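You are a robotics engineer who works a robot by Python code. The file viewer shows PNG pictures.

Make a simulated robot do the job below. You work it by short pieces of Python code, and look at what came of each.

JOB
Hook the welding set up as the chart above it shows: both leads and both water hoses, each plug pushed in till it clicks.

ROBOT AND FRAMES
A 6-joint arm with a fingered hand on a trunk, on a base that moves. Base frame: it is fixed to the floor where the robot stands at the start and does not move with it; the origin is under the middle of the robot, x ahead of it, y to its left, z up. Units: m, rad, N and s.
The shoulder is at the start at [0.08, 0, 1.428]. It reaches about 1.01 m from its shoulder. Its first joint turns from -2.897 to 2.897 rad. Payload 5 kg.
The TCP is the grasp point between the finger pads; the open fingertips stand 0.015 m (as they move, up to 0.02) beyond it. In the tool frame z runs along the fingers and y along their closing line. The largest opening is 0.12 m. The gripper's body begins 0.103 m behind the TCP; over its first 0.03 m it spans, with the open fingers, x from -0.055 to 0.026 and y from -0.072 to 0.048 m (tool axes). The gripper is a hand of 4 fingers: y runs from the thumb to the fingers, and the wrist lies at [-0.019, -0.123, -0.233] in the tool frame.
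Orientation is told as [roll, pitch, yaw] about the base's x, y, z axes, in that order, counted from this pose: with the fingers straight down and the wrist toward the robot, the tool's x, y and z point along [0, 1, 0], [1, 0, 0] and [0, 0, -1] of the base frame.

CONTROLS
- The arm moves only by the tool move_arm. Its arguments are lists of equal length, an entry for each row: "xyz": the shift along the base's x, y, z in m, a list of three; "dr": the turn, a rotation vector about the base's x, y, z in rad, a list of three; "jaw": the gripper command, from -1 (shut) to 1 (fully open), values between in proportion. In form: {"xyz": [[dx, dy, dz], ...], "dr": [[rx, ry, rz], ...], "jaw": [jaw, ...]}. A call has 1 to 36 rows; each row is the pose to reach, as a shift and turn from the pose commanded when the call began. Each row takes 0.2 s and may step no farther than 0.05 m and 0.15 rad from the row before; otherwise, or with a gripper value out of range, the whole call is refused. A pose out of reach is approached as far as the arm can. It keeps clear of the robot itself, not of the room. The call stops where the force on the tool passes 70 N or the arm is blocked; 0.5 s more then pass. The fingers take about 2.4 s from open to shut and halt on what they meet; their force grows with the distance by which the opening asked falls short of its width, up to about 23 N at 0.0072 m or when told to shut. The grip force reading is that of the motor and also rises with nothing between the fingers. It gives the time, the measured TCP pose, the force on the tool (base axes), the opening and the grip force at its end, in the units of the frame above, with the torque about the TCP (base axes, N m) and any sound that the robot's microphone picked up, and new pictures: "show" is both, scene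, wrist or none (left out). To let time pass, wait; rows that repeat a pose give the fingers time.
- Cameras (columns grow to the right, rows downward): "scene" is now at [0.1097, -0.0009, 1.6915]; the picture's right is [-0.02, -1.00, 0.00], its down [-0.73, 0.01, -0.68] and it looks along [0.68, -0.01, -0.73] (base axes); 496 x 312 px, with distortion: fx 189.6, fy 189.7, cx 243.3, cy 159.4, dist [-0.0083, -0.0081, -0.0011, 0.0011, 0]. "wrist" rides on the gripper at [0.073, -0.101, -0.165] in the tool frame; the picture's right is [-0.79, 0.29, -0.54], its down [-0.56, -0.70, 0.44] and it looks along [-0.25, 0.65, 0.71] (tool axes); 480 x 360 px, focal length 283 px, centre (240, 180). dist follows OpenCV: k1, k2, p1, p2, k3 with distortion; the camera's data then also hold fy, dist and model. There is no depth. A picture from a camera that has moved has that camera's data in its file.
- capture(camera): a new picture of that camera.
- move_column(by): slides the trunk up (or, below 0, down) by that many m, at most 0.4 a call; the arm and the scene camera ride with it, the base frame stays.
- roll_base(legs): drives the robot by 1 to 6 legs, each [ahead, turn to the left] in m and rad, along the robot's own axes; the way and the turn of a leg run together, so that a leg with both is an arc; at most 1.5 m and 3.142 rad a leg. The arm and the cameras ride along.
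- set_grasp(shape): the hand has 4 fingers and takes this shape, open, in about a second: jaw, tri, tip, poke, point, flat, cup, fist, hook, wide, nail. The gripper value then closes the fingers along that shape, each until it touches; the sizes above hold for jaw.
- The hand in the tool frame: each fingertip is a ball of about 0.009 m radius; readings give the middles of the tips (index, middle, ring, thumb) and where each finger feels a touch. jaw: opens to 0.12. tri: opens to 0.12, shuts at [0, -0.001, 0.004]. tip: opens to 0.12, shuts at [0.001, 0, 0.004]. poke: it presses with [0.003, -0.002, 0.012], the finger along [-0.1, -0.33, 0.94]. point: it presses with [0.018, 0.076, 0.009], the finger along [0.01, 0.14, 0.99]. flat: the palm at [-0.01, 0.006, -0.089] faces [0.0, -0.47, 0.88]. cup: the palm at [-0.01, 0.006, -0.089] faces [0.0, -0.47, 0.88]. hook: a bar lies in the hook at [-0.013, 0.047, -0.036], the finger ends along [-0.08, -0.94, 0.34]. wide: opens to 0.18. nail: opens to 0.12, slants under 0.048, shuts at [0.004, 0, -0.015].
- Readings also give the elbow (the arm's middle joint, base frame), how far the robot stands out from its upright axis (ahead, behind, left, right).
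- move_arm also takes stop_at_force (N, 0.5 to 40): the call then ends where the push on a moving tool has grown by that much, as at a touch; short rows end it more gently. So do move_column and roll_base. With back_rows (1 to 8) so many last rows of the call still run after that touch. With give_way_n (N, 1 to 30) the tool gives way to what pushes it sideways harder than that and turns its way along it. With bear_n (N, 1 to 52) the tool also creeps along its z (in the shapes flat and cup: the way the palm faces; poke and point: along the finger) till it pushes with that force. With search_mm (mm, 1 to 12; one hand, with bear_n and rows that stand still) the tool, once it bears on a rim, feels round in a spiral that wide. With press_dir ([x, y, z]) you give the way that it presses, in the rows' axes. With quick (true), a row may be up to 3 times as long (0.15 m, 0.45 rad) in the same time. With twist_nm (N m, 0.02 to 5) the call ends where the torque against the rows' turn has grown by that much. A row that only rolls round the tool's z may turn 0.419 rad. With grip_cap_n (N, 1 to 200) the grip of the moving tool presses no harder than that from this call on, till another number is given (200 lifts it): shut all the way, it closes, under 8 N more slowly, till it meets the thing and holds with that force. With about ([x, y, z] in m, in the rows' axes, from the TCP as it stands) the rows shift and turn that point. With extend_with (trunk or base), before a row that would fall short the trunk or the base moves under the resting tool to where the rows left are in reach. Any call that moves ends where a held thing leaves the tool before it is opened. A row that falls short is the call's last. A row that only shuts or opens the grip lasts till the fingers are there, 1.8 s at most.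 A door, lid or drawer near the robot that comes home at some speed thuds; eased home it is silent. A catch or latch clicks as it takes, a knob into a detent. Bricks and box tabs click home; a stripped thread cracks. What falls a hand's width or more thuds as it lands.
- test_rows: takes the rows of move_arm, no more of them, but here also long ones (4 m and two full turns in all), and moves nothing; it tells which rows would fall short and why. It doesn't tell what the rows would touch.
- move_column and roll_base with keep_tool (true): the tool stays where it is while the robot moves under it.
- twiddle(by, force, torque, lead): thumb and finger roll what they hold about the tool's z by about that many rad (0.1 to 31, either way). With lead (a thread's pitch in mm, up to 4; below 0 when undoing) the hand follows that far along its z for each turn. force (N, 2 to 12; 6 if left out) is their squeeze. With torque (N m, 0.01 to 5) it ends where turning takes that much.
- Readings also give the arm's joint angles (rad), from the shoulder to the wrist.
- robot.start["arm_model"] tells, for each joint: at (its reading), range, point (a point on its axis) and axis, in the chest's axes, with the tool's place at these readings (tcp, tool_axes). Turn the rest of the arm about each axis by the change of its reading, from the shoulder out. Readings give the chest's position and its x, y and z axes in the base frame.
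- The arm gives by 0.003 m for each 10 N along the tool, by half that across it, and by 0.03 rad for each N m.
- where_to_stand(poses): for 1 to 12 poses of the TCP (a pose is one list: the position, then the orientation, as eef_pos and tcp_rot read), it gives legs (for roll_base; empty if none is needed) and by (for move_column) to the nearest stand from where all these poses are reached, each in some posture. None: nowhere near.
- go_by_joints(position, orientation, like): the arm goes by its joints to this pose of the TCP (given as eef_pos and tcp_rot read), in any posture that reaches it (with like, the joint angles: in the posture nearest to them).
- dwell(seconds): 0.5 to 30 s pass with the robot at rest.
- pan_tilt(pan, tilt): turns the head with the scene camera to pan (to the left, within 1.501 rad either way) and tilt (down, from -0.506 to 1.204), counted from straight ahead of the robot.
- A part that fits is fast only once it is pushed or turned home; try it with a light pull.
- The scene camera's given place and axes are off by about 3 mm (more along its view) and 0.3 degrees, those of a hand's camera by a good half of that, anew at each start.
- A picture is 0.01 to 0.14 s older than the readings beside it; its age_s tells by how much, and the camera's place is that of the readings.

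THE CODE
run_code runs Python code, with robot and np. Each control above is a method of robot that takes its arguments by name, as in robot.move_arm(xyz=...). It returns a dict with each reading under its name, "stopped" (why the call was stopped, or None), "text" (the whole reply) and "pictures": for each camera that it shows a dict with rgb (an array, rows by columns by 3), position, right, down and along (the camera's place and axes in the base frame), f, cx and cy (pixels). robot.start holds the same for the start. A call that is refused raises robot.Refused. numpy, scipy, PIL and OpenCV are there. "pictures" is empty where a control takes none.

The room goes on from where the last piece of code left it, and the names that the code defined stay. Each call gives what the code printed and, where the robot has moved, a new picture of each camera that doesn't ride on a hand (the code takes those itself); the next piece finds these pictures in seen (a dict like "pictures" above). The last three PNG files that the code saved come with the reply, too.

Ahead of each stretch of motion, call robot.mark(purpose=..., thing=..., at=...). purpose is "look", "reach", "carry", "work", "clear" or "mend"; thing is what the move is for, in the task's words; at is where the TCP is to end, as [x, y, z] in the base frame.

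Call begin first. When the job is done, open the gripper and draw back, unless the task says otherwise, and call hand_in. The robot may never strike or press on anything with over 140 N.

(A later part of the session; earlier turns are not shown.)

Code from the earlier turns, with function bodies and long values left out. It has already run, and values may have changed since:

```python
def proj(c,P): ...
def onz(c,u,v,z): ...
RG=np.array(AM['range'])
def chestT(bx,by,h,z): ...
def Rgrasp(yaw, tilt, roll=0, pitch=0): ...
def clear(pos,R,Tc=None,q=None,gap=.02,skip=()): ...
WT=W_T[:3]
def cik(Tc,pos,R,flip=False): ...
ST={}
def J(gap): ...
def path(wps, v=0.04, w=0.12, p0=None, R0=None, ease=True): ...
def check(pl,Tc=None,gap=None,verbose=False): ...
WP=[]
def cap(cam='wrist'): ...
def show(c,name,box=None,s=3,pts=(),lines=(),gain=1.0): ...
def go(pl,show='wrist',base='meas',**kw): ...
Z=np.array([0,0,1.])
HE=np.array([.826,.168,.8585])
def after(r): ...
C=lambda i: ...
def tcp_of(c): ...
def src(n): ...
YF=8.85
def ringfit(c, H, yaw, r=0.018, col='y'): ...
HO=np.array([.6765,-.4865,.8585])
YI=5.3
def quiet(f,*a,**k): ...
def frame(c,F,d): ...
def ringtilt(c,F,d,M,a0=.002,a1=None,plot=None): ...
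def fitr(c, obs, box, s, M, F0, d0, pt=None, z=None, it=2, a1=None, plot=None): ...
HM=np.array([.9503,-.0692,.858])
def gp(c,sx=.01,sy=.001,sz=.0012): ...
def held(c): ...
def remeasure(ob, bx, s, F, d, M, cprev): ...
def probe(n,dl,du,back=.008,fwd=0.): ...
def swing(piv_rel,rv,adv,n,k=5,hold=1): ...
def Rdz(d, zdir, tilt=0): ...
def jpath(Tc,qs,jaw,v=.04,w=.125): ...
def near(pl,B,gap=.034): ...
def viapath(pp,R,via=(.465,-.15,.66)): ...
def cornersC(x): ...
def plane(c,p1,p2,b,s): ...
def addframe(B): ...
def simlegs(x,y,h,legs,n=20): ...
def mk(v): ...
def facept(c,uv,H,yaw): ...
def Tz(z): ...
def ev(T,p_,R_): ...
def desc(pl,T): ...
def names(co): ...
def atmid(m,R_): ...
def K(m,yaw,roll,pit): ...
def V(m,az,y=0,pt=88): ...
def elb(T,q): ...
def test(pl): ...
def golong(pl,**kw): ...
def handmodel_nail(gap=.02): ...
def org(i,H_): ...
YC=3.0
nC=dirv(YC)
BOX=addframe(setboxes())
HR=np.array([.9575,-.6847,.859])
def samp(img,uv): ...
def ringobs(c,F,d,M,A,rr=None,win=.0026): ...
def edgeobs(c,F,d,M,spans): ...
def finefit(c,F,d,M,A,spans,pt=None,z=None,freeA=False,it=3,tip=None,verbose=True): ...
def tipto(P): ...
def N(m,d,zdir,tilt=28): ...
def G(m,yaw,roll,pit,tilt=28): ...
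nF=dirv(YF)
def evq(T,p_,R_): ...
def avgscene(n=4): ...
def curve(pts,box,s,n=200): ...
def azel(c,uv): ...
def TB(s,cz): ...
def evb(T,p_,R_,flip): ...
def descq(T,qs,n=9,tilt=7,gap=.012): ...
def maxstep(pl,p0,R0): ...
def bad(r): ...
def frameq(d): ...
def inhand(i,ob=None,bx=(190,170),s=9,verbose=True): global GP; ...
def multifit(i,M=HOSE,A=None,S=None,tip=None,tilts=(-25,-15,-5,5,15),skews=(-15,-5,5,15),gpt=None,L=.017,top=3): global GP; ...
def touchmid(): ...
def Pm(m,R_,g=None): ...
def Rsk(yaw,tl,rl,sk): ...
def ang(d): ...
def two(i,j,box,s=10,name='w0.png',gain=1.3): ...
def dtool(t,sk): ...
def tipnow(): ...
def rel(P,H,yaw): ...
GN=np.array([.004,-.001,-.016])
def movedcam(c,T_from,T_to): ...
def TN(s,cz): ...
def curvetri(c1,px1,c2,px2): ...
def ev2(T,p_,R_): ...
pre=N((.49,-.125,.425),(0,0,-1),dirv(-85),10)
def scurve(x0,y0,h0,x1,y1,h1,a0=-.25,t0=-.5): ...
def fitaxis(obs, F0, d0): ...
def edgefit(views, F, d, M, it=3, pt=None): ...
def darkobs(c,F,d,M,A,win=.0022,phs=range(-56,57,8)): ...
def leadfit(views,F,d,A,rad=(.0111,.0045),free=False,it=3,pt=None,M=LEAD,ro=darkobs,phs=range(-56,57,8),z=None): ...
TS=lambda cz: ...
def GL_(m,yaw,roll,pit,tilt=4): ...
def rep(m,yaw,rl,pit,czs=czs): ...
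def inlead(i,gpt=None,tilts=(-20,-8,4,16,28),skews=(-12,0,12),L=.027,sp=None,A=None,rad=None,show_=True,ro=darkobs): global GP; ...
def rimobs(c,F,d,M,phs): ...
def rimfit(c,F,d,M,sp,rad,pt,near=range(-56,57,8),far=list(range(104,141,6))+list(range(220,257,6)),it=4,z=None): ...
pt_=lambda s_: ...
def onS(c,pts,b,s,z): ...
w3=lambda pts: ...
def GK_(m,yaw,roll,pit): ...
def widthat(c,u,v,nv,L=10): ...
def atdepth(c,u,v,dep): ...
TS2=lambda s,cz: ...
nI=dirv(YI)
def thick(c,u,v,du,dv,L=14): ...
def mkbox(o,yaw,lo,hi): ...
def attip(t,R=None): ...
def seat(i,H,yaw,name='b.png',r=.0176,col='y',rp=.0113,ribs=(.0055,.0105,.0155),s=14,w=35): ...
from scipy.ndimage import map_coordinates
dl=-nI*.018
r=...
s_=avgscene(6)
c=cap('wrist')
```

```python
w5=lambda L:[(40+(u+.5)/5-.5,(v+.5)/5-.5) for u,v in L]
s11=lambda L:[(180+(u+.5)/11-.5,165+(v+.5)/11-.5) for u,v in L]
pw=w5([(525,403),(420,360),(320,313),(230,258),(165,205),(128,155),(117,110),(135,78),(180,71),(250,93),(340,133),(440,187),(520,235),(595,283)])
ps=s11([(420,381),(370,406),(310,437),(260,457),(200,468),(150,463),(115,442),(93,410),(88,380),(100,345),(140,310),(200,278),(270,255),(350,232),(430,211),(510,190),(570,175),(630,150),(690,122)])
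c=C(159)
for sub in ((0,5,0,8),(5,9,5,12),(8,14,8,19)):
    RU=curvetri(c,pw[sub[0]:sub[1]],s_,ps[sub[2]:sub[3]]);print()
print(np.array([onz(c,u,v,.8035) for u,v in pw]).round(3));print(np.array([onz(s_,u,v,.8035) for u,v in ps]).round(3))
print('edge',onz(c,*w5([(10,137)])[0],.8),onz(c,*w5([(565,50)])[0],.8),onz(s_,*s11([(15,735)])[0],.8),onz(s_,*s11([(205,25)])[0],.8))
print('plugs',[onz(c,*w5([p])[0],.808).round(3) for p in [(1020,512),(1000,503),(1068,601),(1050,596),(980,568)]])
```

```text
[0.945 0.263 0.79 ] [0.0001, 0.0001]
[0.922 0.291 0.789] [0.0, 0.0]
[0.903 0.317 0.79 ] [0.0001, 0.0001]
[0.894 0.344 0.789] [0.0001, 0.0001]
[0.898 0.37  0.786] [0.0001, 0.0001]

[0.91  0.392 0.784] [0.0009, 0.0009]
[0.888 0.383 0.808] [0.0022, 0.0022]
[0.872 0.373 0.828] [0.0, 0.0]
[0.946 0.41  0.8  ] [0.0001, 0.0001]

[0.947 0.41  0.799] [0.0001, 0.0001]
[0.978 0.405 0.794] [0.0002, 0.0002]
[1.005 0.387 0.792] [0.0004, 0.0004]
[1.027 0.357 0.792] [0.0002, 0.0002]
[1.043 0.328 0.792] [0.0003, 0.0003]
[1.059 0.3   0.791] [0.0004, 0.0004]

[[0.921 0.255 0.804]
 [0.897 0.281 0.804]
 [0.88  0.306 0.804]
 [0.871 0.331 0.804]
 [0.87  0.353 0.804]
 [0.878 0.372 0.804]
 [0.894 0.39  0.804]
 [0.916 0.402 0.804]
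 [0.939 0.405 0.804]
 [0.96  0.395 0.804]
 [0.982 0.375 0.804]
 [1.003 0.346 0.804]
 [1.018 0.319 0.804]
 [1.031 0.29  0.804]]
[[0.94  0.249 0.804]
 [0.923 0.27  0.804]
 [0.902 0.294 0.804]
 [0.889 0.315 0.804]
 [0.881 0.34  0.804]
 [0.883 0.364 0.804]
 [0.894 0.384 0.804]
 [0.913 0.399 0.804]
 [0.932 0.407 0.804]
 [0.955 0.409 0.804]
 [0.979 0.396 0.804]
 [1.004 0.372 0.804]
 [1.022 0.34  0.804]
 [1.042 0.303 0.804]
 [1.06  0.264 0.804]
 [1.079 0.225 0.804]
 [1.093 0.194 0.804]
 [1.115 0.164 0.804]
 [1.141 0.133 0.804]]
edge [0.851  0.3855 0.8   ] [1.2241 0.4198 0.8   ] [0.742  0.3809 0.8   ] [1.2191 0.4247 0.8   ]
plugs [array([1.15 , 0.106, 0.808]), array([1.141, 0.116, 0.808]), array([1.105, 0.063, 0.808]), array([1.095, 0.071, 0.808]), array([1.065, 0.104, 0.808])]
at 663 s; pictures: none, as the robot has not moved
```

```python
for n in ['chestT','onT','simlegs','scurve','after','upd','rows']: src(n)
print(ST['r']['robot x, y, heading'],RG)
czs_=np.arange(1.0,1.56,.04)
def best(x,y,h,P):
    v=[ev2(chestT(x,y,h,cz),*P) for cz in czs_];i=int(np.argmax(v));return round(v[i],2),round(czs_[i],2)
mU=np.array([.935,.406,.8035])
for nm,(x,y,h) in {'here':(.1536,.1029,-1.35),'back.2':(.11,.298,-1.35),'back.35':(.077,.444,-1.35),'trk':(.215,.19,-1.35),'turn':(.1536,.1029,-.5),'turn2':(.2,.2,-.3)}.items():
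    print(nm)
    for yw,rl,tl in [(10,-26,10),(10,-26,25),(35,-26,15),(35,-26,25),(190,26,-20),(190,26,-35),(190,26,-45),(215,26,-30),(90,0,10),(110,0,10)]:
        P=Pm(mU,Rgrasp(yw,tl,rl),GN);print('   ',yw,rl,tl,best(x,y,h,P),(P[0]+P[1]@WT).round(2),clear(*P)[0] if nm=='here' else '')
```

```text
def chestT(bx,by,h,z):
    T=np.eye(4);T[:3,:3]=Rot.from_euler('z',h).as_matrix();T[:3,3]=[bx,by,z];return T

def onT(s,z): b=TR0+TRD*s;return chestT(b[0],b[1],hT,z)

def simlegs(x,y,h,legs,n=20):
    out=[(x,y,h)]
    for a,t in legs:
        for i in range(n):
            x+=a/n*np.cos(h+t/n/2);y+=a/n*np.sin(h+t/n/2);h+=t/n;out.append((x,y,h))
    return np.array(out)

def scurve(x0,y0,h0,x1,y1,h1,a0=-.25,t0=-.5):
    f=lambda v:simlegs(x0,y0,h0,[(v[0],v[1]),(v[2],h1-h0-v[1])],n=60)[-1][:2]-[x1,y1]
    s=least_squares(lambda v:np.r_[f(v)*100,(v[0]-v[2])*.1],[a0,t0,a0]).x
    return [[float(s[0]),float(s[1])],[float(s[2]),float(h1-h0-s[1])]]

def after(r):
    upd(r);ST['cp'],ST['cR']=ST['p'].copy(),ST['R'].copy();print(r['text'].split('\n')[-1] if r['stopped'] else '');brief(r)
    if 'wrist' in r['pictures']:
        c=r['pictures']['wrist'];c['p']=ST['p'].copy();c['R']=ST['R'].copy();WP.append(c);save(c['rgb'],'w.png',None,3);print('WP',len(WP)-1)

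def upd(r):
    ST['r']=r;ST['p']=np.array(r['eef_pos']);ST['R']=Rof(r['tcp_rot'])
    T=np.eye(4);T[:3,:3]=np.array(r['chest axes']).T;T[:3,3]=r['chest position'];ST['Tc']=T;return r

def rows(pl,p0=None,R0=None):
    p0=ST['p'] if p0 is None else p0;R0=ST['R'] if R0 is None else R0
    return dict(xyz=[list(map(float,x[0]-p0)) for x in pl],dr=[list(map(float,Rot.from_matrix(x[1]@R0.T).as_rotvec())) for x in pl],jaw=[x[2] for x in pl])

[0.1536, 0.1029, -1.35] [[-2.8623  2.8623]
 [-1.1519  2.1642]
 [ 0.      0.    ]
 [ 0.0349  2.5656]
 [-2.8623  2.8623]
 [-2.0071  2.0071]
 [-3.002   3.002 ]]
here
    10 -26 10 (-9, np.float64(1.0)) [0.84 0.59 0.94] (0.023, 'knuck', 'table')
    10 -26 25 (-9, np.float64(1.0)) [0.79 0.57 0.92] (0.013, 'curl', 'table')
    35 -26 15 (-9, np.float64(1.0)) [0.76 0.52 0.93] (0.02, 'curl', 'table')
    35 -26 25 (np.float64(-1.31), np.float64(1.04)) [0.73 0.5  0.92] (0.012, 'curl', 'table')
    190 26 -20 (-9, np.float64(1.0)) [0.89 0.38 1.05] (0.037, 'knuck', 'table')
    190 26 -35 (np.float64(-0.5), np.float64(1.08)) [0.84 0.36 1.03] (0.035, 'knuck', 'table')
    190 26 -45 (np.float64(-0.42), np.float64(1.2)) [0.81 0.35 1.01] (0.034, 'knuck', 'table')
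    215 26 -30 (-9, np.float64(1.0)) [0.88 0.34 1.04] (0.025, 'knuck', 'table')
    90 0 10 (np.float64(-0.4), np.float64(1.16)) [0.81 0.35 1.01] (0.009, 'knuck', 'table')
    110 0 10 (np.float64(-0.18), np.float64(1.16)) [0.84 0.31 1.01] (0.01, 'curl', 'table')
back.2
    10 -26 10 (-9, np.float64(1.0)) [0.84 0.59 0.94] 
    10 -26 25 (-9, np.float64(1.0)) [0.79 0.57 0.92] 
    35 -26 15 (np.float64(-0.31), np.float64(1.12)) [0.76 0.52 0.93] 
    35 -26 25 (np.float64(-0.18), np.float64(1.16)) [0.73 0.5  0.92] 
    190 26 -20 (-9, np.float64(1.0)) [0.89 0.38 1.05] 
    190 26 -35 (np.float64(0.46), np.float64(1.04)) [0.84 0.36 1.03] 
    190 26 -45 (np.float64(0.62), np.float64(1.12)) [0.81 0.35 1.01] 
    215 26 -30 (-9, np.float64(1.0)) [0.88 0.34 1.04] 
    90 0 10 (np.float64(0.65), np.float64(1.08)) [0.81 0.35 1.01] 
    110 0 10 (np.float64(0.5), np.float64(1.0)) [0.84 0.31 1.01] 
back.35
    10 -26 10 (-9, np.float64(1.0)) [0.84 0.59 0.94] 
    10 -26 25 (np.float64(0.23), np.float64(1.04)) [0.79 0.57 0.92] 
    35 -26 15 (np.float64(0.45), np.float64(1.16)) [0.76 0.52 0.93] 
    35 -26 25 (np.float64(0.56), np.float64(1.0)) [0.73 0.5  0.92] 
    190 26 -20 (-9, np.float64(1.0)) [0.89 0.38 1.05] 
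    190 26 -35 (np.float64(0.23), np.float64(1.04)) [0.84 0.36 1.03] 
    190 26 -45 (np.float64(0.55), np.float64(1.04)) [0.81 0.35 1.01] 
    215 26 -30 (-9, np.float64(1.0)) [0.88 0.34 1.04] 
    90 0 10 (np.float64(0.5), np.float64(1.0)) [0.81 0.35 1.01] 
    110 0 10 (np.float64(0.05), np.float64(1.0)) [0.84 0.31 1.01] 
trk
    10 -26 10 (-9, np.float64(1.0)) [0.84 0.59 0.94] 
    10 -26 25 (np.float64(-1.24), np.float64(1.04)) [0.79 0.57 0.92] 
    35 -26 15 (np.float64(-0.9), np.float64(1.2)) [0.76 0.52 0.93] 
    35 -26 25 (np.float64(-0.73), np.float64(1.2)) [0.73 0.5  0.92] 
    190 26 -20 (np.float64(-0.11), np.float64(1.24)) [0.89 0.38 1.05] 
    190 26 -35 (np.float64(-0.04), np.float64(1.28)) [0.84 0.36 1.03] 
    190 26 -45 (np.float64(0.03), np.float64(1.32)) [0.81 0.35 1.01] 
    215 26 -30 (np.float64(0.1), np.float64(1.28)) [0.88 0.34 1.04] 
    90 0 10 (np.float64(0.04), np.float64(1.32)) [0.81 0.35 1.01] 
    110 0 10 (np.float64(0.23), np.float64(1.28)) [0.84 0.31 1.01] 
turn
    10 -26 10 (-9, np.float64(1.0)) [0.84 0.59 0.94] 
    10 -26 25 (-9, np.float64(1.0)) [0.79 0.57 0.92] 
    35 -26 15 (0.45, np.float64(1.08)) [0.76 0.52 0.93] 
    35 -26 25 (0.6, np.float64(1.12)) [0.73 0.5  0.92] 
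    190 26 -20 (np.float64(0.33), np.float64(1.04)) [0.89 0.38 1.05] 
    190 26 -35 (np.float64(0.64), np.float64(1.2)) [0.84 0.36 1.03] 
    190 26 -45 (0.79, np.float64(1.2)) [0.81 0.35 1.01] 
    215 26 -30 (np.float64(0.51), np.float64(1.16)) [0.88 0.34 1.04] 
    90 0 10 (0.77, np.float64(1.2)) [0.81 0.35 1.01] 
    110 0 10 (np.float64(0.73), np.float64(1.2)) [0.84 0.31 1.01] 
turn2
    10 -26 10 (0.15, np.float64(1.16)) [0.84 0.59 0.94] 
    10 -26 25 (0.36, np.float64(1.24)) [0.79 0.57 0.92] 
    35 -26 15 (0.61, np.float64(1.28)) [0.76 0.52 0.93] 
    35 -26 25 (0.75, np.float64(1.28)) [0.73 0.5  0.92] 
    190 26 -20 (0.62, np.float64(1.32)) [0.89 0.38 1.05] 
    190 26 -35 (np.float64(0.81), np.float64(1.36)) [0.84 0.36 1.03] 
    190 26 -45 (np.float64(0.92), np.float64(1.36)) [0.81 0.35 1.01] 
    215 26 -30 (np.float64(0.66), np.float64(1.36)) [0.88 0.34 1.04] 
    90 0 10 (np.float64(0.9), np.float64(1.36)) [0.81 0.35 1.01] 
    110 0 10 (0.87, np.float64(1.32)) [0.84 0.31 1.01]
at 663 s; pictures: none, as the robot has not moved
```

```python
czs_=np.arange(1.0,1.565,.04)
PS={'high':Pm((.88,-.73,1.22),Rgrasp(95,0,0),GN),'high-30':Pm((.88,-.73,1.22),Rgrasp(95,0,-30),GN),'low':Pm((.52,-.75,.86),Rgrasp(95,0,0),GN),'low30':Pm((.52,-.75,.86),Rgrasp(95,0,25),GN),'pick':Pm((.85,-.74,.81),Rgrasp(0,13,3),GN),
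'ret':Pm(HR-nC*.026,Rgrasp(YC,15,25),GN),'out':Pm(HO-nF*.026,Rgrasp(YF,12,65),GN),'out2':Pm(HO-nF*.07,Rgrasp(YF,12,65),GN)}
for k,P in PS.items(): print(k,clear(*P))
for h in (-1.35,-.8,-.3,.2):
  for x in (.15,.25):
    for y in (-.3,-.5,-.7,-.9):
        o=[best(x,y,h,P) for P in PS.values()]
        print(h,x,y,' '.join('%5.2f@%.2f'%a for a in o))
```

```text
high [(0.236, 'index', 'cool'), (0.236, 'knuck', 'cool_h')]
high-30 [(0.239, 'thumb', 'cool'), (0.246, 'index', 'cool_h')]
low [(0.108, 'knuck', 'table'), (0.156, 'knuck', 'leg')]
low30 [(0.091, 'knuck', 'table'), (0.139, 'curl', 'leg')]
pick [(0.012, 'knuck', 'table'), (0.029, 'index', 'topbar')]
ret [(0.014, 'knuck', 'cool'), (0.044, 'curl', 'table')]
out [(0.014, 'knuck', 'feed'), (0.018, 'knuck', 'table')]
out2 [(0.023, 'knuck', 'table'), (0.048, 'cam', 'feed')]
-1.35 0.15 -0.3  0.55@1.52  0.90@1.52  0.83@1.56  0.71@1.56  0.63@1.24  0.22@1.08  0.54@1.56  0.48@1.56
-1.35 0.15 -0.5  0.50@1.56  0.97@1.56  0.39@1.36  0.63@1.56  0.65@1.36  0.49@1.28  0.66@1.56  0.61@1.56
-1.35 0.15 -0.7  0.47@1.56  0.83@1.56  0.26@1.56  0.49@1.56  0.45@1.36  0.44@1.28  0.39@1.44  0.42@1.44
-1.35 0.15 -0.9  0.10@1.56  0.12@1.56 -0.19@1.16  0.26@1.44 -0.56@1.20 -9.00@1.00 -0.42@1.40 -0.32@1.44
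-1.35 0.25 -0.3  0.41@1.56  0.81@1.56  0.69@1.56  0.60@1.56  0.77@1.40  0.61@1.36  0.40@1.56  0.35@1.56
-1.35 0.25 -0.5  0.30@1.56  0.64@1.56  0.07@1.28  0.25@1.44  0.74@1.48  0.63@1.44  0.55@1.56  0.38@1.56
-1.35 0.25 -0.7  0.28@1.56  0.50@1.56  0.01@1.56  0.29@1.44  0.38@1.40  0.58@1.48  0.46@1.48  0.54@1.48
-1.35 0.25 -0.9  0.02@1.56  0.12@1.56 -1.02@1.08 -0.24@1.32 -0.52@1.32 -0.36@1.36 -0.49@1.28 -0.67@1.20
-0.8 0.15 -0.3  0.59@1.56  0.92@1.56  0.79@1.56  0.68@1.56  0.68@1.28  0.45@1.20  0.49@1.56  0.42@1.56
-0.8 0.15 -0.5  0.42@1.56  0.86@1.56  0.31@1.36  0.61@1.56  0.70@1.40  0.58@1.36  0.60@1.56  0.57@1.56
-0.8 0.15 -0.7  0.39@1.56  0.70@1.56 -0.11@1.24  0.24@1.44  0.52@1.40  0.51@1.36  0.84@1.56  0.70@1.56
-0.8 0.15 -0.9  0.45@1.56  0.82@1.56  0.47@1.56  0.52@1.56  0.33@1.32  0.36@1.28  0.67@1.52  0.57@1.56
-0.8 0.25 -0.3  0.35@1.56  0.74@1.56  0.63@1.56  0.58@1.56  0.85@1.40  0.65@1.40  0.35@1.56  0.31@1.56
-0.8 0.25 -0.5  0.24@1.56  0.57@1.56  0.01@1.28  0.11@1.40  0.79@1.48  0.69@1.48  0.33@1.56 -0.01@1.36
-0.8 0.25 -0.7  0.22@1.56  0.39@1.56 -0.46@1.20 -0.17@1.32  0.67@1.52  0.67@1.52  0.48@1.56  0.34@1.36
-0.8 0.25 -0.9  0.26@1.56  0.52@1.56  0.33@1.44  0.48@1.56  0.39@1.44  0.55@1.44  0.45@1.44  0.42@1.48
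-0.3 0.15 -0.3  0.58@1.56  0.88@1.56  0.73@1.56  0.68@1.56  0.70@1.28  0.45@1.20  0.47@1.56  0.40@1.56
-0.3 0.15 -0.5  0.39@1.56  0.85@1.56  0.36@1.40  0.59@1.56  0.71@1.40  0.58@1.40  0.55@1.56  0.51@1.56
-0.3 0.15 -0.7  0.35@1.56  0.64@1.56 -0.14@1.24  0.10@1.40  0.61@1.44  0.56@1.40  0.80@1.56  0.63@1.56
-0.3 0.15 -0.9  0.39@1.56  0.71@1.56  0.05@1.32  0.32@1.56  0.37@1.40  0.42@1.36  0.88@1.52  0.87@1.56
-0.3 0.25 -0.3  0.34@1.56  0.71@1.56  0.62@1.56  0.59@1.56  0.88@1.40  0.66@1.40  0.32@1.56  0.28@1.56
-0.3 0.25 -0.5  0.22@1.56  0.57@1.56  0.16@1.36  0.25@1.56  0.82@1.48  0.72@1.52  0.21@1.56 -0.13@1.36
-0.3 0.25 -0.7  0.19@1.56  0.35@1.56 -0.50@1.16 -0.22@1.28  0.68@1.52  0.70@1.52  0.22@1.36  0.07@1.28
-0.3 0.25 -0.9  0.22@1.56  0.43@1.56  0.19@1.56  0.04@1.36  0.46@1.48  0.60@1.48  0.74@1.56  0.64@1.56
0.2 0.15 -0.3  0.51@1.48  0.79@1.52  0.69@1.52  0.62@1.52  0.67@1.24  0.37@1.12  0.49@1.56  0.41@1.56
0.2 0.15 -0.5  0.41@1.56  0.88@1.56  0.54@1.56  0.59@1.56  0.76@1.40  0.58@1.36  0.51@1.56  0.47@1.56
0.2 0.15 -0.7  0.35@1.56  0.65@1.56 -0.10@1.28  0.17@1.40  0.64@1.44  0.56@1.40  0.75@1.56  0.56@1.56
0.2 0.15 -0.9  0.37@1.56  0.67@1.56 -0.11@1.24  0.18@1.40  0.44@1.40  0.49@1.36  0.87@1.52  0.93@1.56
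0.2 0.25 -0.3  0.39@1.56  0.71@1.56  0.41@1.48  0.64@1.56  0.83@1.36  0.61@1.36  0.33@1.56  0.28@1.56
0.2 0.25 -0.5  0.23@1.56  0.64@1.56  0.49@1.56  0.50@1.56  0.87@1.48  0.71@1.48  0.40@1.56  0.17@1.56
0.2 0.25 -0.7  0.19@1.56  0.36@1.56 -0.23@1.28 -0.19@1.32  0.72@1.52  0.71@1.52  0.12@1.32 -0.03@1.28
0.2 0.25 -0.9  0.21@1.56  0.38@1.56 -0.35@1.20 -0.24@1.32  0.51@1.52  0.59@1.52  0.81@1.56  0.55@1.56
at 663 s; pictures: none, as the robot has not moved
```

```python
show(s_,'b.png',box=(80,150,220,290),s=7,gain=1.2)
mU=np.array([.911,.397,.8035])
for s in (.3,.35,.4,.45):
    for yw,rl,tl in [(35,-28,15),(35,-33,17),(40,-30,17)]:
        P=Pm(mU,Rgrasp(yw,tl,rl),GN);print(s,yw,rl,tl,[float(round(ev2(TS2(s,cz),*P),2)) for cz in (1.08,1.12,1.16,1.2,1.25)])
```

```text
0.3 35 -28 15 [0.2, 0.21, 0.22, 0.22, 0.21]
0.3 35 -33 17 [0.19, 0.19, 0.2, 0.2, 0.19]
0.3 40 -30 17 [0.28, 0.29, 0.29, 0.29, 0.29]
0.35 35 -28 15 [0.45, 0.45, 0.46, 0.46, 0.39]
0.35 35 -33 17 [0.43, 0.43, 0.43, 0.43, 0.38]
0.35 40 -30 17 [0.53, 0.52, 0.52, 0.52, 0.52]
0.4 35 -28 15 [0.7, 0.7, 0.69, 0.58, 0.38]
0.4 35 -33 17 [0.67, 0.67, 0.67, 0.59, 0.37]
0.4 40 -30 17 [0.77, 0.76, 0.76, 0.69, 0.51]
0.45 35 -28 15 [0.81, 0.74, 0.65, 0.54, 0.33]
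0.45 35 -33 17 [0.84, 0.76, 0.67, 0.55, 0.32]
0.45 40 -30 17 [0.9, 0.83, 0.75, 0.64, 0.46]
at 663 s; pictures: b.png
```

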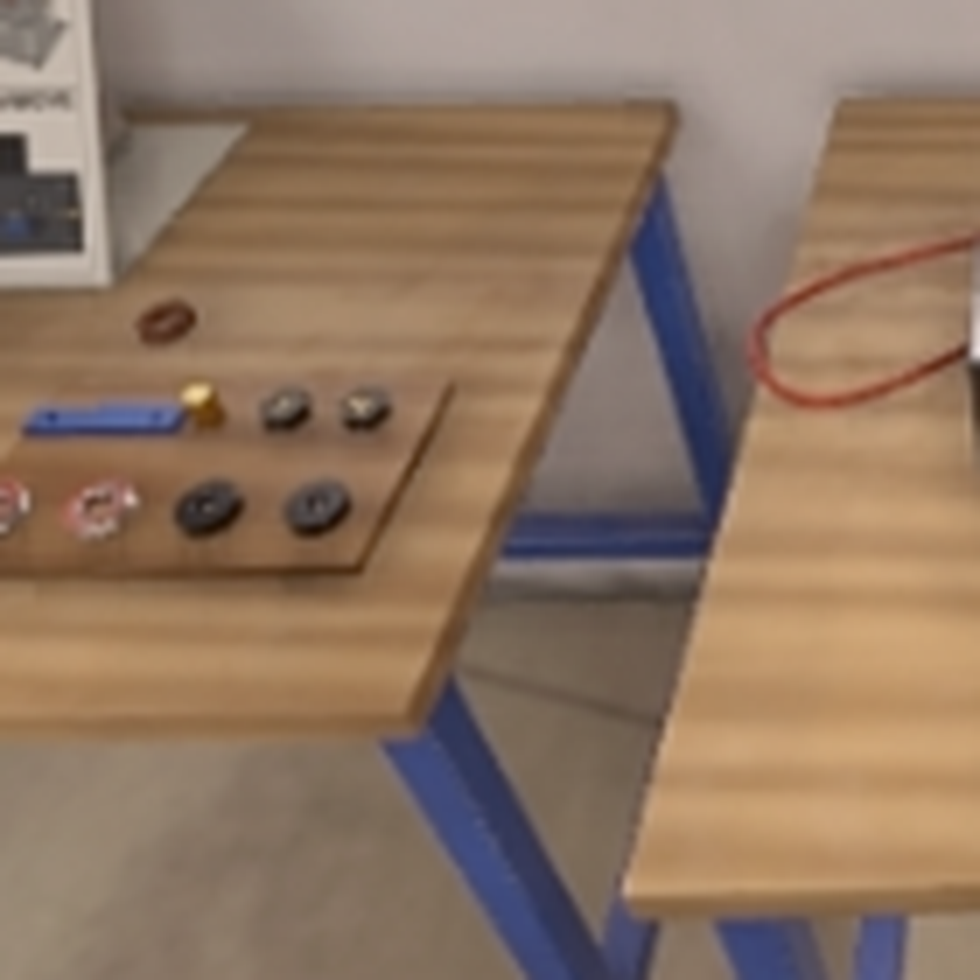

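```python
a=onz(s_,138.9,251.9,.8);b=onz(s_,175,164.7,.8);print(a,b,HE)
BOX['ltable']=mkbox(a,5,[0,0,.76],[.6,1.2,.8])
def camat(p,R):
    c0=C(len(WP)-1);p0,R0=tcp_of(c0);c=dict(c0);M=R@R0.T
    c['position']=p+M@(c0['position']-p0)
    for k in ('right','down','along'): c[k]=M@c0[k]
    return c
for m in [(.83,.125,.995),(.82,.13,.98),(.80,.13,.98),(.80,.15,.98)]:
  for yw,rl in ((20,-5),(20,5),(30,5)):
    P=Pm(m,Rgrasp(yw,16,rl),GN);c=camat(*P);print(m,yw,rl,proj(c,HE).round(),c['position'].round(2),clear(*P)[0],round(ev2(TS(1.25),*P),2))
```

```text
[0.6381 0.5197 0.8   ] [1.2335 0.5838 0.8   ] [0.826  0.168  0.8585]
(0.83, 0.125, 0.995) 20 -5 [171. 340.] [0.82 0.24 1.15] (0.075, 'thumb', 'earth') 0.07
(0.83, 0.125, 0.995) 20 5 [181. 315.] [0.83 0.22 1.16] (0.074, 'index', 'earth') -0.01
(0.83, 0.125, 0.995) 30 5 [176. 309.] [0.81 0.21 1.16] (0.074, 'index', 'earth') 0.04
(0.82, 0.13, 0.98) 20 -5 [170. 323.] [0.81 0.25 1.13] (0.061, 'thumb', 'earth') 0.04
(0.82, 0.13, 0.98) 20 5 [179. 301.] [0.82 0.22 1.15] (0.059, 'index', 'earth') -0.0
(0.82, 0.13, 0.98) 30 5 [176. 295.] [0.8  0.22 1.15] (0.059, 'index', 'earth') 0.04
(0.8, 0.13, 0.98) 20 -5 [154. 307.] [0.79 0.25 1.13] (0.066, 'index', 'earth') 0.02
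(0.8, 0.13, 0.98) 20 5 [164. 286.] [0.8  0.22 1.15] (0.063, 'index', 'earth') -0.04
(0.8, 0.13, 0.98) 30 5 [164. 277.] [0.78 0.22 1.15] (0.063, 'index', 'earth') 0.01
(0.8, 0.15, 0.98) 20 -5 [170. 290.] [0.79 0.27 1.13] (0.065, 'index', 'earth') -0.08
(0.8, 0.15, 0.98) 20 5 [180. 270.] [0.8  0.24 1.15] (0.063, 'index', 'earth') -0.04
(0.8, 0.15, 0.98) 30 5 [181. 265.] [0.78 0.24 1.15] (0.062, 'index', 'earth') 0.0
at 663 s; pictures: none, as the robot has not moved
```

```python
for m in [(.81,.10,.975),(.80,.11,.975),(.79,.10,.975)]:
  for yw,rl,tl in ((25,0,24),(30,0,24),(30,-6,24),(35,0,28)):
    P=Pm(m,Rgrasp(yw,tl,rl),GN);c=camat(*P);print(m,yw,rl,tl,proj(c,HE).round(),c['position'].round(2),clear(*P)[0],round(ev2(TS(1.25),*P),2),cik(TS(1.25),*P).round(2))
```

```text
(0.81, 0.1, 0.975) 25 0 24 [155. 333.] [0.77 0.19 1.14] (0.062, 'thumb', 'earth') 0.15 [-1.63  0.58  0.    1.85 -0.6  -1.86  1.21]
(0.81, 0.1, 0.975) 30 0 24 [153. 326.] [0.76 0.19 1.14] (0.061, 'index', 'earth') 0.18 [-1.6   0.57  0.    1.88 -0.54 -1.83  1.14]
(0.81, 0.1, 0.975) 30 -6 24 [145. 339.] [0.75 0.2  1.13] (0.061, 'thumb', 'earth') 0.25 [-1.64  0.54  0.    1.89 -0.63 -1.76  1.12]
(0.81, 0.1, 0.975) 35 0 28 [160. 323.] [0.75 0.18 1.14] (0.061, 'index', 'earth') 0.25 [-1.57  0.52  0.    1.94 -0.43 -1.76  1.11]
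(0.8, 0.11, 0.975) 25 0 24 [158. 315.] [0.76 0.2  1.14] (0.062, 'index', 'earth') 0.13 [-1.65  0.57  0.    1.87 -0.62 -1.88  1.21]
(0.8, 0.11, 0.975) 30 0 24 [156. 309.] [0.75 0.2  1.14] (0.061, 'index', 'earth') 0.16 [-1.63  0.56  0.    1.9  -0.55 -1.85  1.14]
(0.8, 0.11, 0.975) 30 -6 24 [150. 321.] [0.74 0.21 1.13] (0.063, 'index', 'earth') 0.23 [-1.67  0.52  0.    1.91 -0.65 -1.78  1.13]
(0.8, 0.11, 0.975) 35 0 28 [164. 307.] [0.74 0.19 1.14] (0.061, 'index', 'earth') 0.23 [-1.6   0.51  0.    1.97 -0.45 -1.77  1.12]
(0.79, 0.1, 0.975) 25 0 24 [141. 315.] [0.75 0.19 1.14] (0.068, 'index', 'earth') 0.12 [-1.64  0.55  0.    1.92 -0.61 -1.89  1.19]
(0.79, 0.1, 0.975) 30 0 24 [140. 307.] [0.74 0.19 1.14] (0.068, 'index', 'earth') 0.14 [-1.62  0.53  0.    1.95 -0.55 -1.86  1.12]
(0.79, 0.1, 0.975) 30 -6 24 [133. 320.] [0.73 0.2  1.13] (0.069, 'index', 'earth') 0.22 [-1.65  0.5   0.    1.95 -0.65 -1.79  1.11]
(0.79, 0.1, 0.975) 35 0 28 [149. 305.] [0.73 0.18 1.14] (0.067, 'index', 'earth') 0.22 [-1.58  0.49  0.    2.01 -0.44 -1.79  1.1 ]
at 663 s; pictures: none, as the robot has not moved
```

```python
PU=Pm(mU,Rgrasp(35,15,-28),GN)
pl=path([(*Pm((.845,-.03,.965),Rgrasp(15,21,-6),GN),J(.028)),(*Pm((.80,.11,.978),Rgrasp(30,24,-5),GN),J(.026))],v=.04);check(pl,gap=.028)
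if test(pl):
    robot.mark(purpose='reach',thing='red hose, at its bend',at=list(map(float,PU[0])))
    r=go(pl,show='none');c=cap('wrist');i=len(WP)-1;show(C(i),'w.png',s=2.5,gain=1.3);seat(i,HE,5,w=28,s=17)
```

```text
rows 8 joint margin 0.21 at 7 clear (0.056, 'thumb', 'minus') at 0 max dq 0.11 end q [-1.66  0.54  0.    1.9  -0.64 -1.79  1.13]
every row is in reach
{'stopped': None, 'time': 665.0, 'eef_pos': [0.805, 0.1097, 0.9608], 'force': [-1.0, -0.2, -1.1], 'torque': [0.03, -0.01, -0.02], 'finger_gap': 0.0273, 'grasp_force': 0.0, "joints allow a turn about the tool's z of": [0.349, -2.793]}
tips [0.004, 0.0225, -0.0154] [0.0024, -0.0235, -0.0169] q [-1.656, 0.534, 0.0, 1.906, -0.637, -1.796, 1.127]
err [ 0.0013  0.0004 -0.0011] [0.0092 0.1292 0.002 ]
WP 183
[0.8258 0.1668 0.8551] 1.0037777643631736
at 665 s; pictures: scene, w.png, b.png
```

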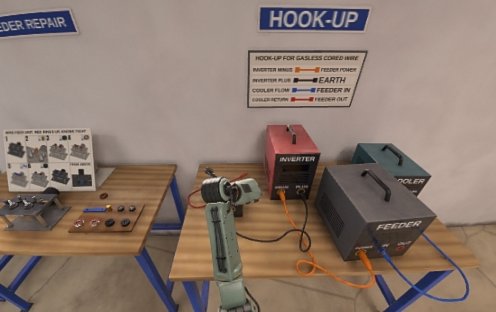

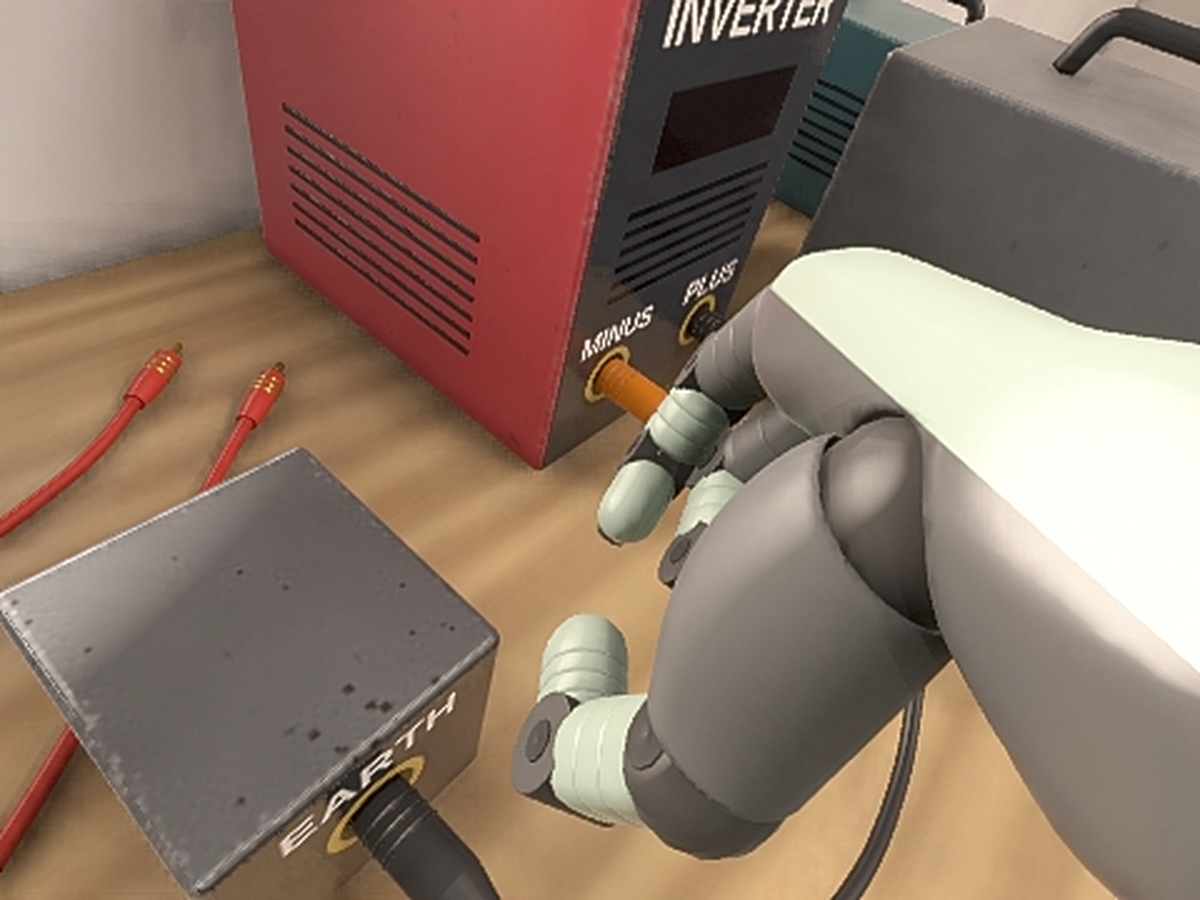

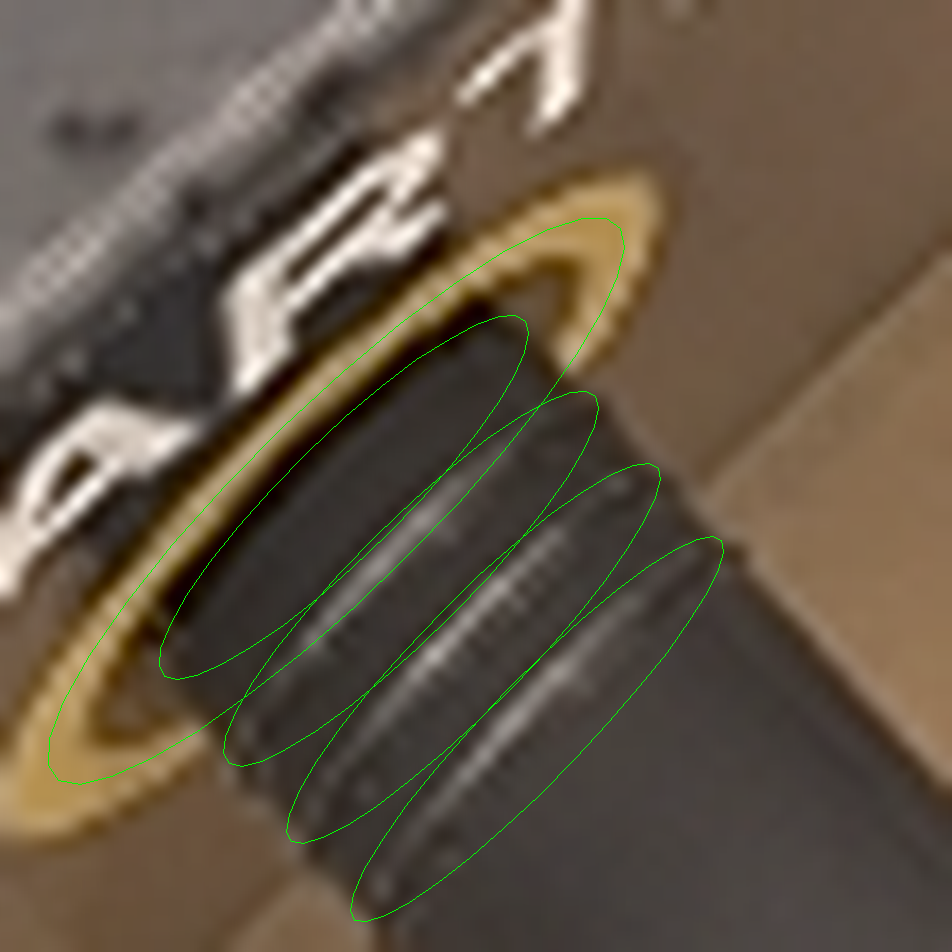

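```python
r=robot.roll_base(legs=[[-.36,0]]);after(r);print(r['robot x, y, heading'])
bx_,by_,h_=r['robot x, y, heading']
s2=avgscene(6);show(s2,'b.png',box=(200,150,340,290),s=7,gain=1.2,pts=[mU])
c=cap('wrist');show(C(len(WP)-1),'w.png',s=2.5,gain=1.3,pts=[mU])
```

```text
{'stopped': None, 'time': 667.6, 'eef_pos': [0.7235, 0.4565, 0.9612], 'force': [0.4, -0.3, -0.1], 'torque': [0.0, -0.03, -0.04], 'finger_gap': 0.0274, 'grasp_force': 0.1}
tips [0.004, 0.0225, -0.0154] [0.0024, -0.0235, -0.0169] q [-1.656, 0.536, 0.0, 1.906, -0.635, -1.798, 1.127]
[0.075, 0.4488, -1.346]
WP 184
at 668 s; pictures: scene, b.png, w.png
```

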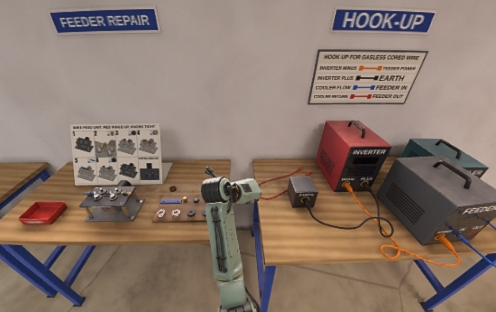

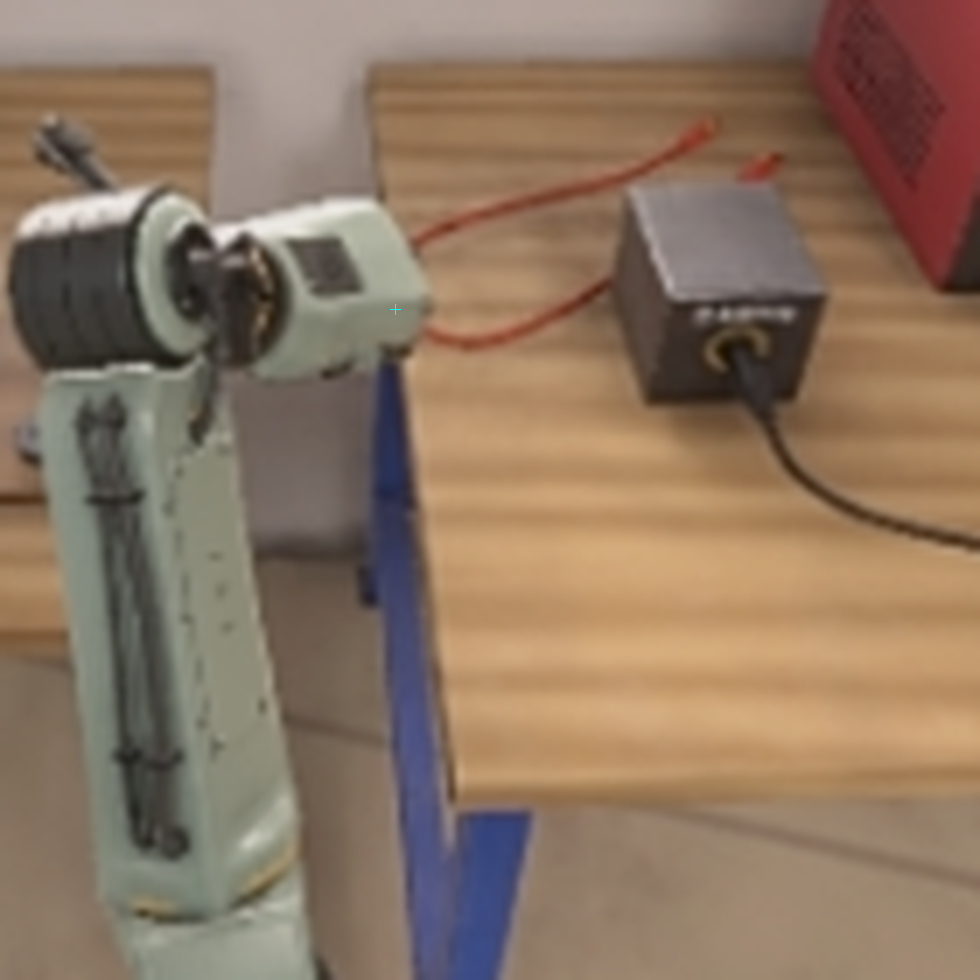

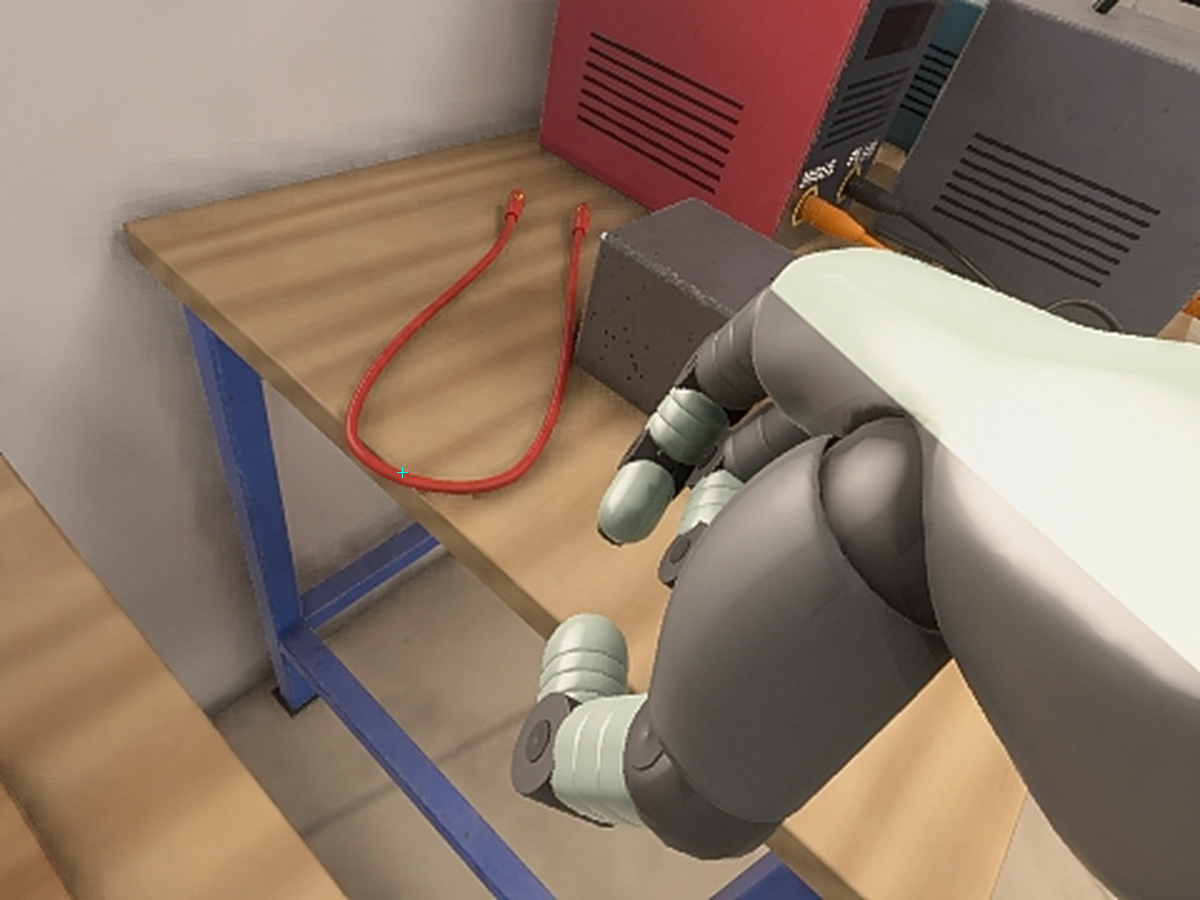

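```python
c=C(184)
def redmask(c):
    f=c['rgb'].astype(float);return (f[:,:,0]-np.maximum(f[:,:,1],f[:,:,2])*1.6)
def trace(c,px,L=6):
    m=redmask(c);out=[];px=np.array(px,float)
    for i,p in enumerate(px):
        t=px[min(i+1,len(px)-1)]-px[max(i-1,0)];n=np.array([-t[1],t[0]])/np.linalg.norm(t);s=np.linspace(-L,L,121)
        v=map_coordinates(m,[p[1]+n[1]*s,p[0]+n[0]*s],order=1);lo=min(v[:10].mean(),v[-10:].mean());w=v>(lo+v.max())/2
        out.append((*(p+n*s[w].mean()),s[w].max()-s[w].min()))
    return np.array(out)
px=np.array([(580,245),(573,300),(568,350),(555,405),(535,450),(510,478),(475,486),(440,486),(410,480),(385,468),(362,450),(352,425),(360,395),(390,352),(430,312),(480,267),(508,230)])/2.5
tr=trace(c,px);RH=np.array([onz(c,u,v,.804) for u,v,_ in tr]);dep=(RH-c['position'])@c['along']
e0=onz(c,126/2.5,224/2.5,.8);e1=onz(c,560/2.5,619/2.5,.8);e2=onz(c,868/2.5,899/2.5,.8);print(e0,e1,e2)
ed=(e0-e1)/np.linalg.norm(e0-e1);en=np.cross(Z,ed)
L=np.r_[0,np.cumsum(np.linalg.norm(np.diff(RH,axis=0),axis=1))]
for i in range(len(RH)): print(RH[i].round(3),'s %.3f'%L[i],'dia %.4f'%(tr[i,2]*dep[i]/283),'over %.4f'%((RH[i]-e1)@en),'tan %.0f'%ang((RH[min(i+1,len(RH)-1)]-RH[max(i-1,0)])/np.linalg.norm(RH[min(i+1,len(RH)-1)]-RH[max(i-1,0)]))[0])
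show(c,'a.png',box=(120,140,240,230),s=9,gain=1.2,pts=RH,lines=[[e0,e1]])
```

```text
[1.2373 0.4268 0.8   ] [0.7802 0.3845 0.8   ] [0.5923 0.367  0.8   ]
[1.06  0.118 0.804] s 0.000 dia 0.0085 over -0.2914 tan 135
[0.997 0.182 0.804] s 0.090 dia 0.0080 over -0.2214 tan 135
[0.949 0.23  0.804] s 0.158 dia 0.0087 over -0.1695 tan 133
[0.907 0.278 0.804] s 0.222 dia 0.0073 over -0.1173 tan 128
[0.882 0.318 0.804] s 0.269 dia 0.0076 over -0.0756 tan 117
[0.873 0.346 0.804] s 0.298 dia 0.0080 over -0.0470 tan 94
[0.878 0.368 0.804] s 0.321 dia 0.0078 over -0.0257 tan 67
[0.89  0.385 0.804] s 0.341 dia 0.0071 over -0.0100 tan 49
[0.903 0.397 0.804] s 0.359 dia 0.0074 over 0.0007 tan 35
[0.918 0.404 0.804] s 0.376 dia 0.0080 over 0.0071 tan 18
[0.938 0.408 0.804] s 0.396 dia 0.0087 over 0.0091 tan -4
[0.96  0.402 0.804] s 0.420 dia 0.0074 over 0.0007 tan -30
[0.982 0.383 0.804] s 0.448 dia 0.0073 over -0.0201 tan -49
[1.011 0.343 0.804] s 0.498 dia 0.0079 over -0.0625 tan -59
[1.037 0.292 0.804] s 0.555 dia 0.0079 over -0.1157 tan -64
[1.069 0.22  0.804] s 0.634 dia 0.0083 over -0.1903 tan -62
[1.108 0.16  0.804] s 0.705 dia 0.0091 over -0.2535 tan -57
at 668 s; pictures: a.png
```

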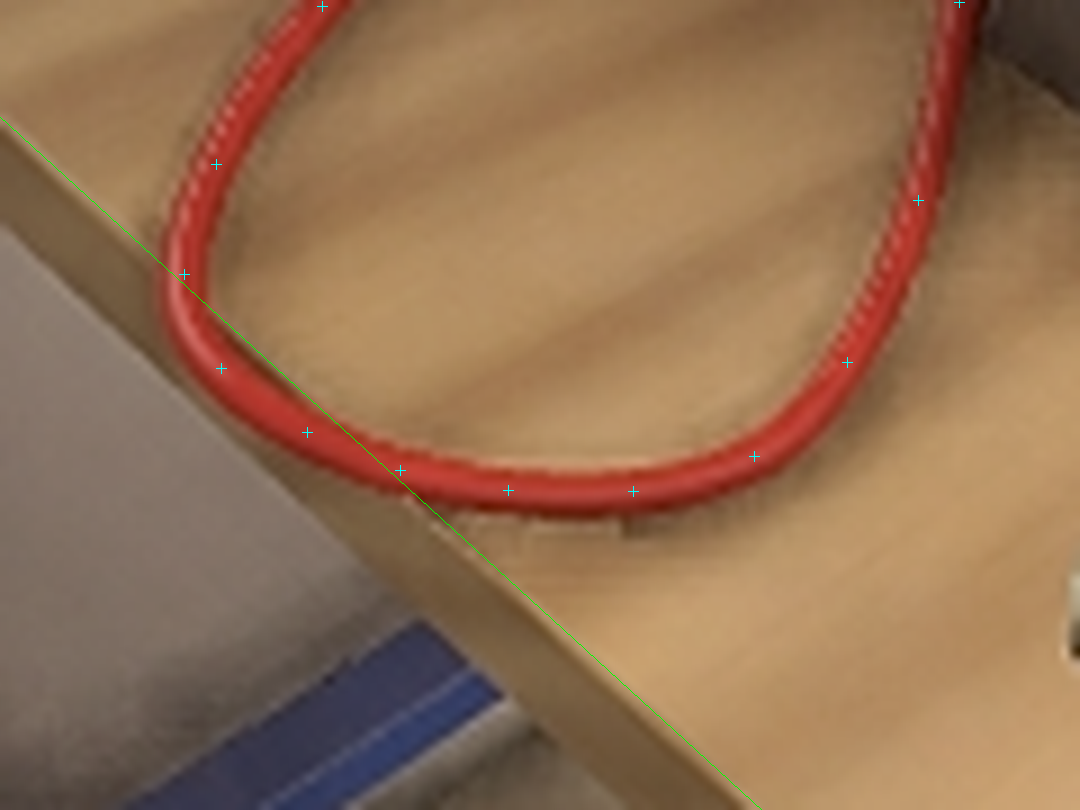

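```python
mU=np.array([.9145,.4025,.804]);GH=np.array([.004,-.002,-.018]);RU_=Rgrasp(29,16,-32)
PU=Pm(mU,RU_,GH);print(ev2(TS(1.25),*PU),clear(*PU,gap=.024),cik(TS(1.25),*PU).round(2))
pre=PU[0]-RU_[:,2]*.04
pl=path([(pre+[-.035,.012,.045],Rgrasp(29,18,-26),J(.026)),(pre,RU_,J(.026))],v=.035);check(pl,gap=.026)
if test(pl+[(*PU,J(.026))]):
    robot.mark(purpose='reach',thing='red hose, at its bend',at=list(map(float,PU[0])))
    r=go(pl,show='none');c=cap('wrist');c=C(len(WP)-1);show(c,'w.png',s=2.5,gain=1.3,pts=list(RH[4:14])+[ST['p']+ST['R']@GH],lines=[[e0,e1]])
```

```text
Traceback (most recent call last):
  File "code378", line 2, in <module>
    PU=Pm(mU,RU_,GH);print(ev2(TS(1.25),*PU),clear(*PU,gap=.024),cik(TS(1.25),*PU).round(2))
                                                                 ^^^^^^^^^^^^^^^^^^^^^^^
AttributeError: 'NoneType' object has no attribute 'round'
at 668 s; pictures: none, as the robot has not moved
```

```python
for yw,tl,rl in [(29,16,-32),(33,16,-32),(36,17,-32),(36,18,-30),(40,18,-32)]:
    P=Pm(mU,Rgrasp(yw,tl,rl),GH);print(yw,tl,rl,[float(round(ev2(TS(cz),*P),2)) for cz in (1.1,1.14,1.18,1.21,1.25)],clear(*P,gap=.024))
```

```text
29 16 -32 [0.37, 0.37, 0.37, 0.31, -9.0] [(0.017, 'curl', 'table'), (0.053, 'flange', 'ltable')]
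33 16 -32 [0.42, 0.42, 0.42, 0.42, 0.22] [(0.016, 'curl', 'table'), (0.057, 'flange', 'ltable')]
36 17 -32 [0.47, 0.47, 0.47, 0.47, 0.35] [(0.015, 'curl', 'table'), (0.059, 'wrist', 'ltable')]
36 18 -30 [0.5, 0.5, 0.5, 0.5, 0.4] [(0.015, 'curl', 'table'), (0.065, 'wrist', 'ltable')]
40 18 -32 [0.54, 0.54, 0.54, 0.54, 0.47] [(0.015, 'curl', 'table'), (0.059, 'wrist', 'ltable')]
at 668 s; pictures: none, as the robot has not moved
```

```python
RU_=Rgrasp(36,17,-32);PU=Pm(mU,RU_,GH)
pre=PU[0]-RU_[:,2]*.04
pl=path([(pre+[-.035,.012,.045],Rgrasp(35,19,-26),J(.026)),(pre,RU_,J(.026))],v=.035);check(pl,gap=.026)
if test(pl+[(*PU,J(.026))]):
    robot.mark(purpose='reach',thing='red hose, at its bend',at=list(map(float,PU[0])))
    r=go(pl,show='none');c=cap('wrist');c=C(len(WP)-1);show(c,'w.png',s=2.5,gain=1.3,pts=list(RH[4:14])+[ST['p']+ST['R']@GH],lines=[[e0,e1]])
```

```text
rows 9 joint margin 0.26 at 0 clear (0.049, 'curl', 'table') at 8 max dq 0.15 end q [-1.6   0.69  0.    0.93 -1.14 -1.01  1.55]
every row is in reach
{'stopped': None, 'time': 669.9, 'eef_pos': [0.901, 0.4036, 0.8229], 'force': [0.5, 0.1, 0.1], 'torque': [0.01, -0.03, 0.0], 'finger_gap': 0.0274, 'grasp_force': 0.1, "joints allow a turn about the tool's z of": [0.524, -2.618]}
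tips [0.004, 0.0225, -0.0154] [0.0024, -0.0235, -0.0169] q [-1.599, 0.696, 0.0, 0.925, -1.133, -1.012, 1.555]
err [-0.    -0.     0.001] [ 0.3885 -0.0975 -0.2406]
WP 185
at 670 s; pictures: scene, w.png
```

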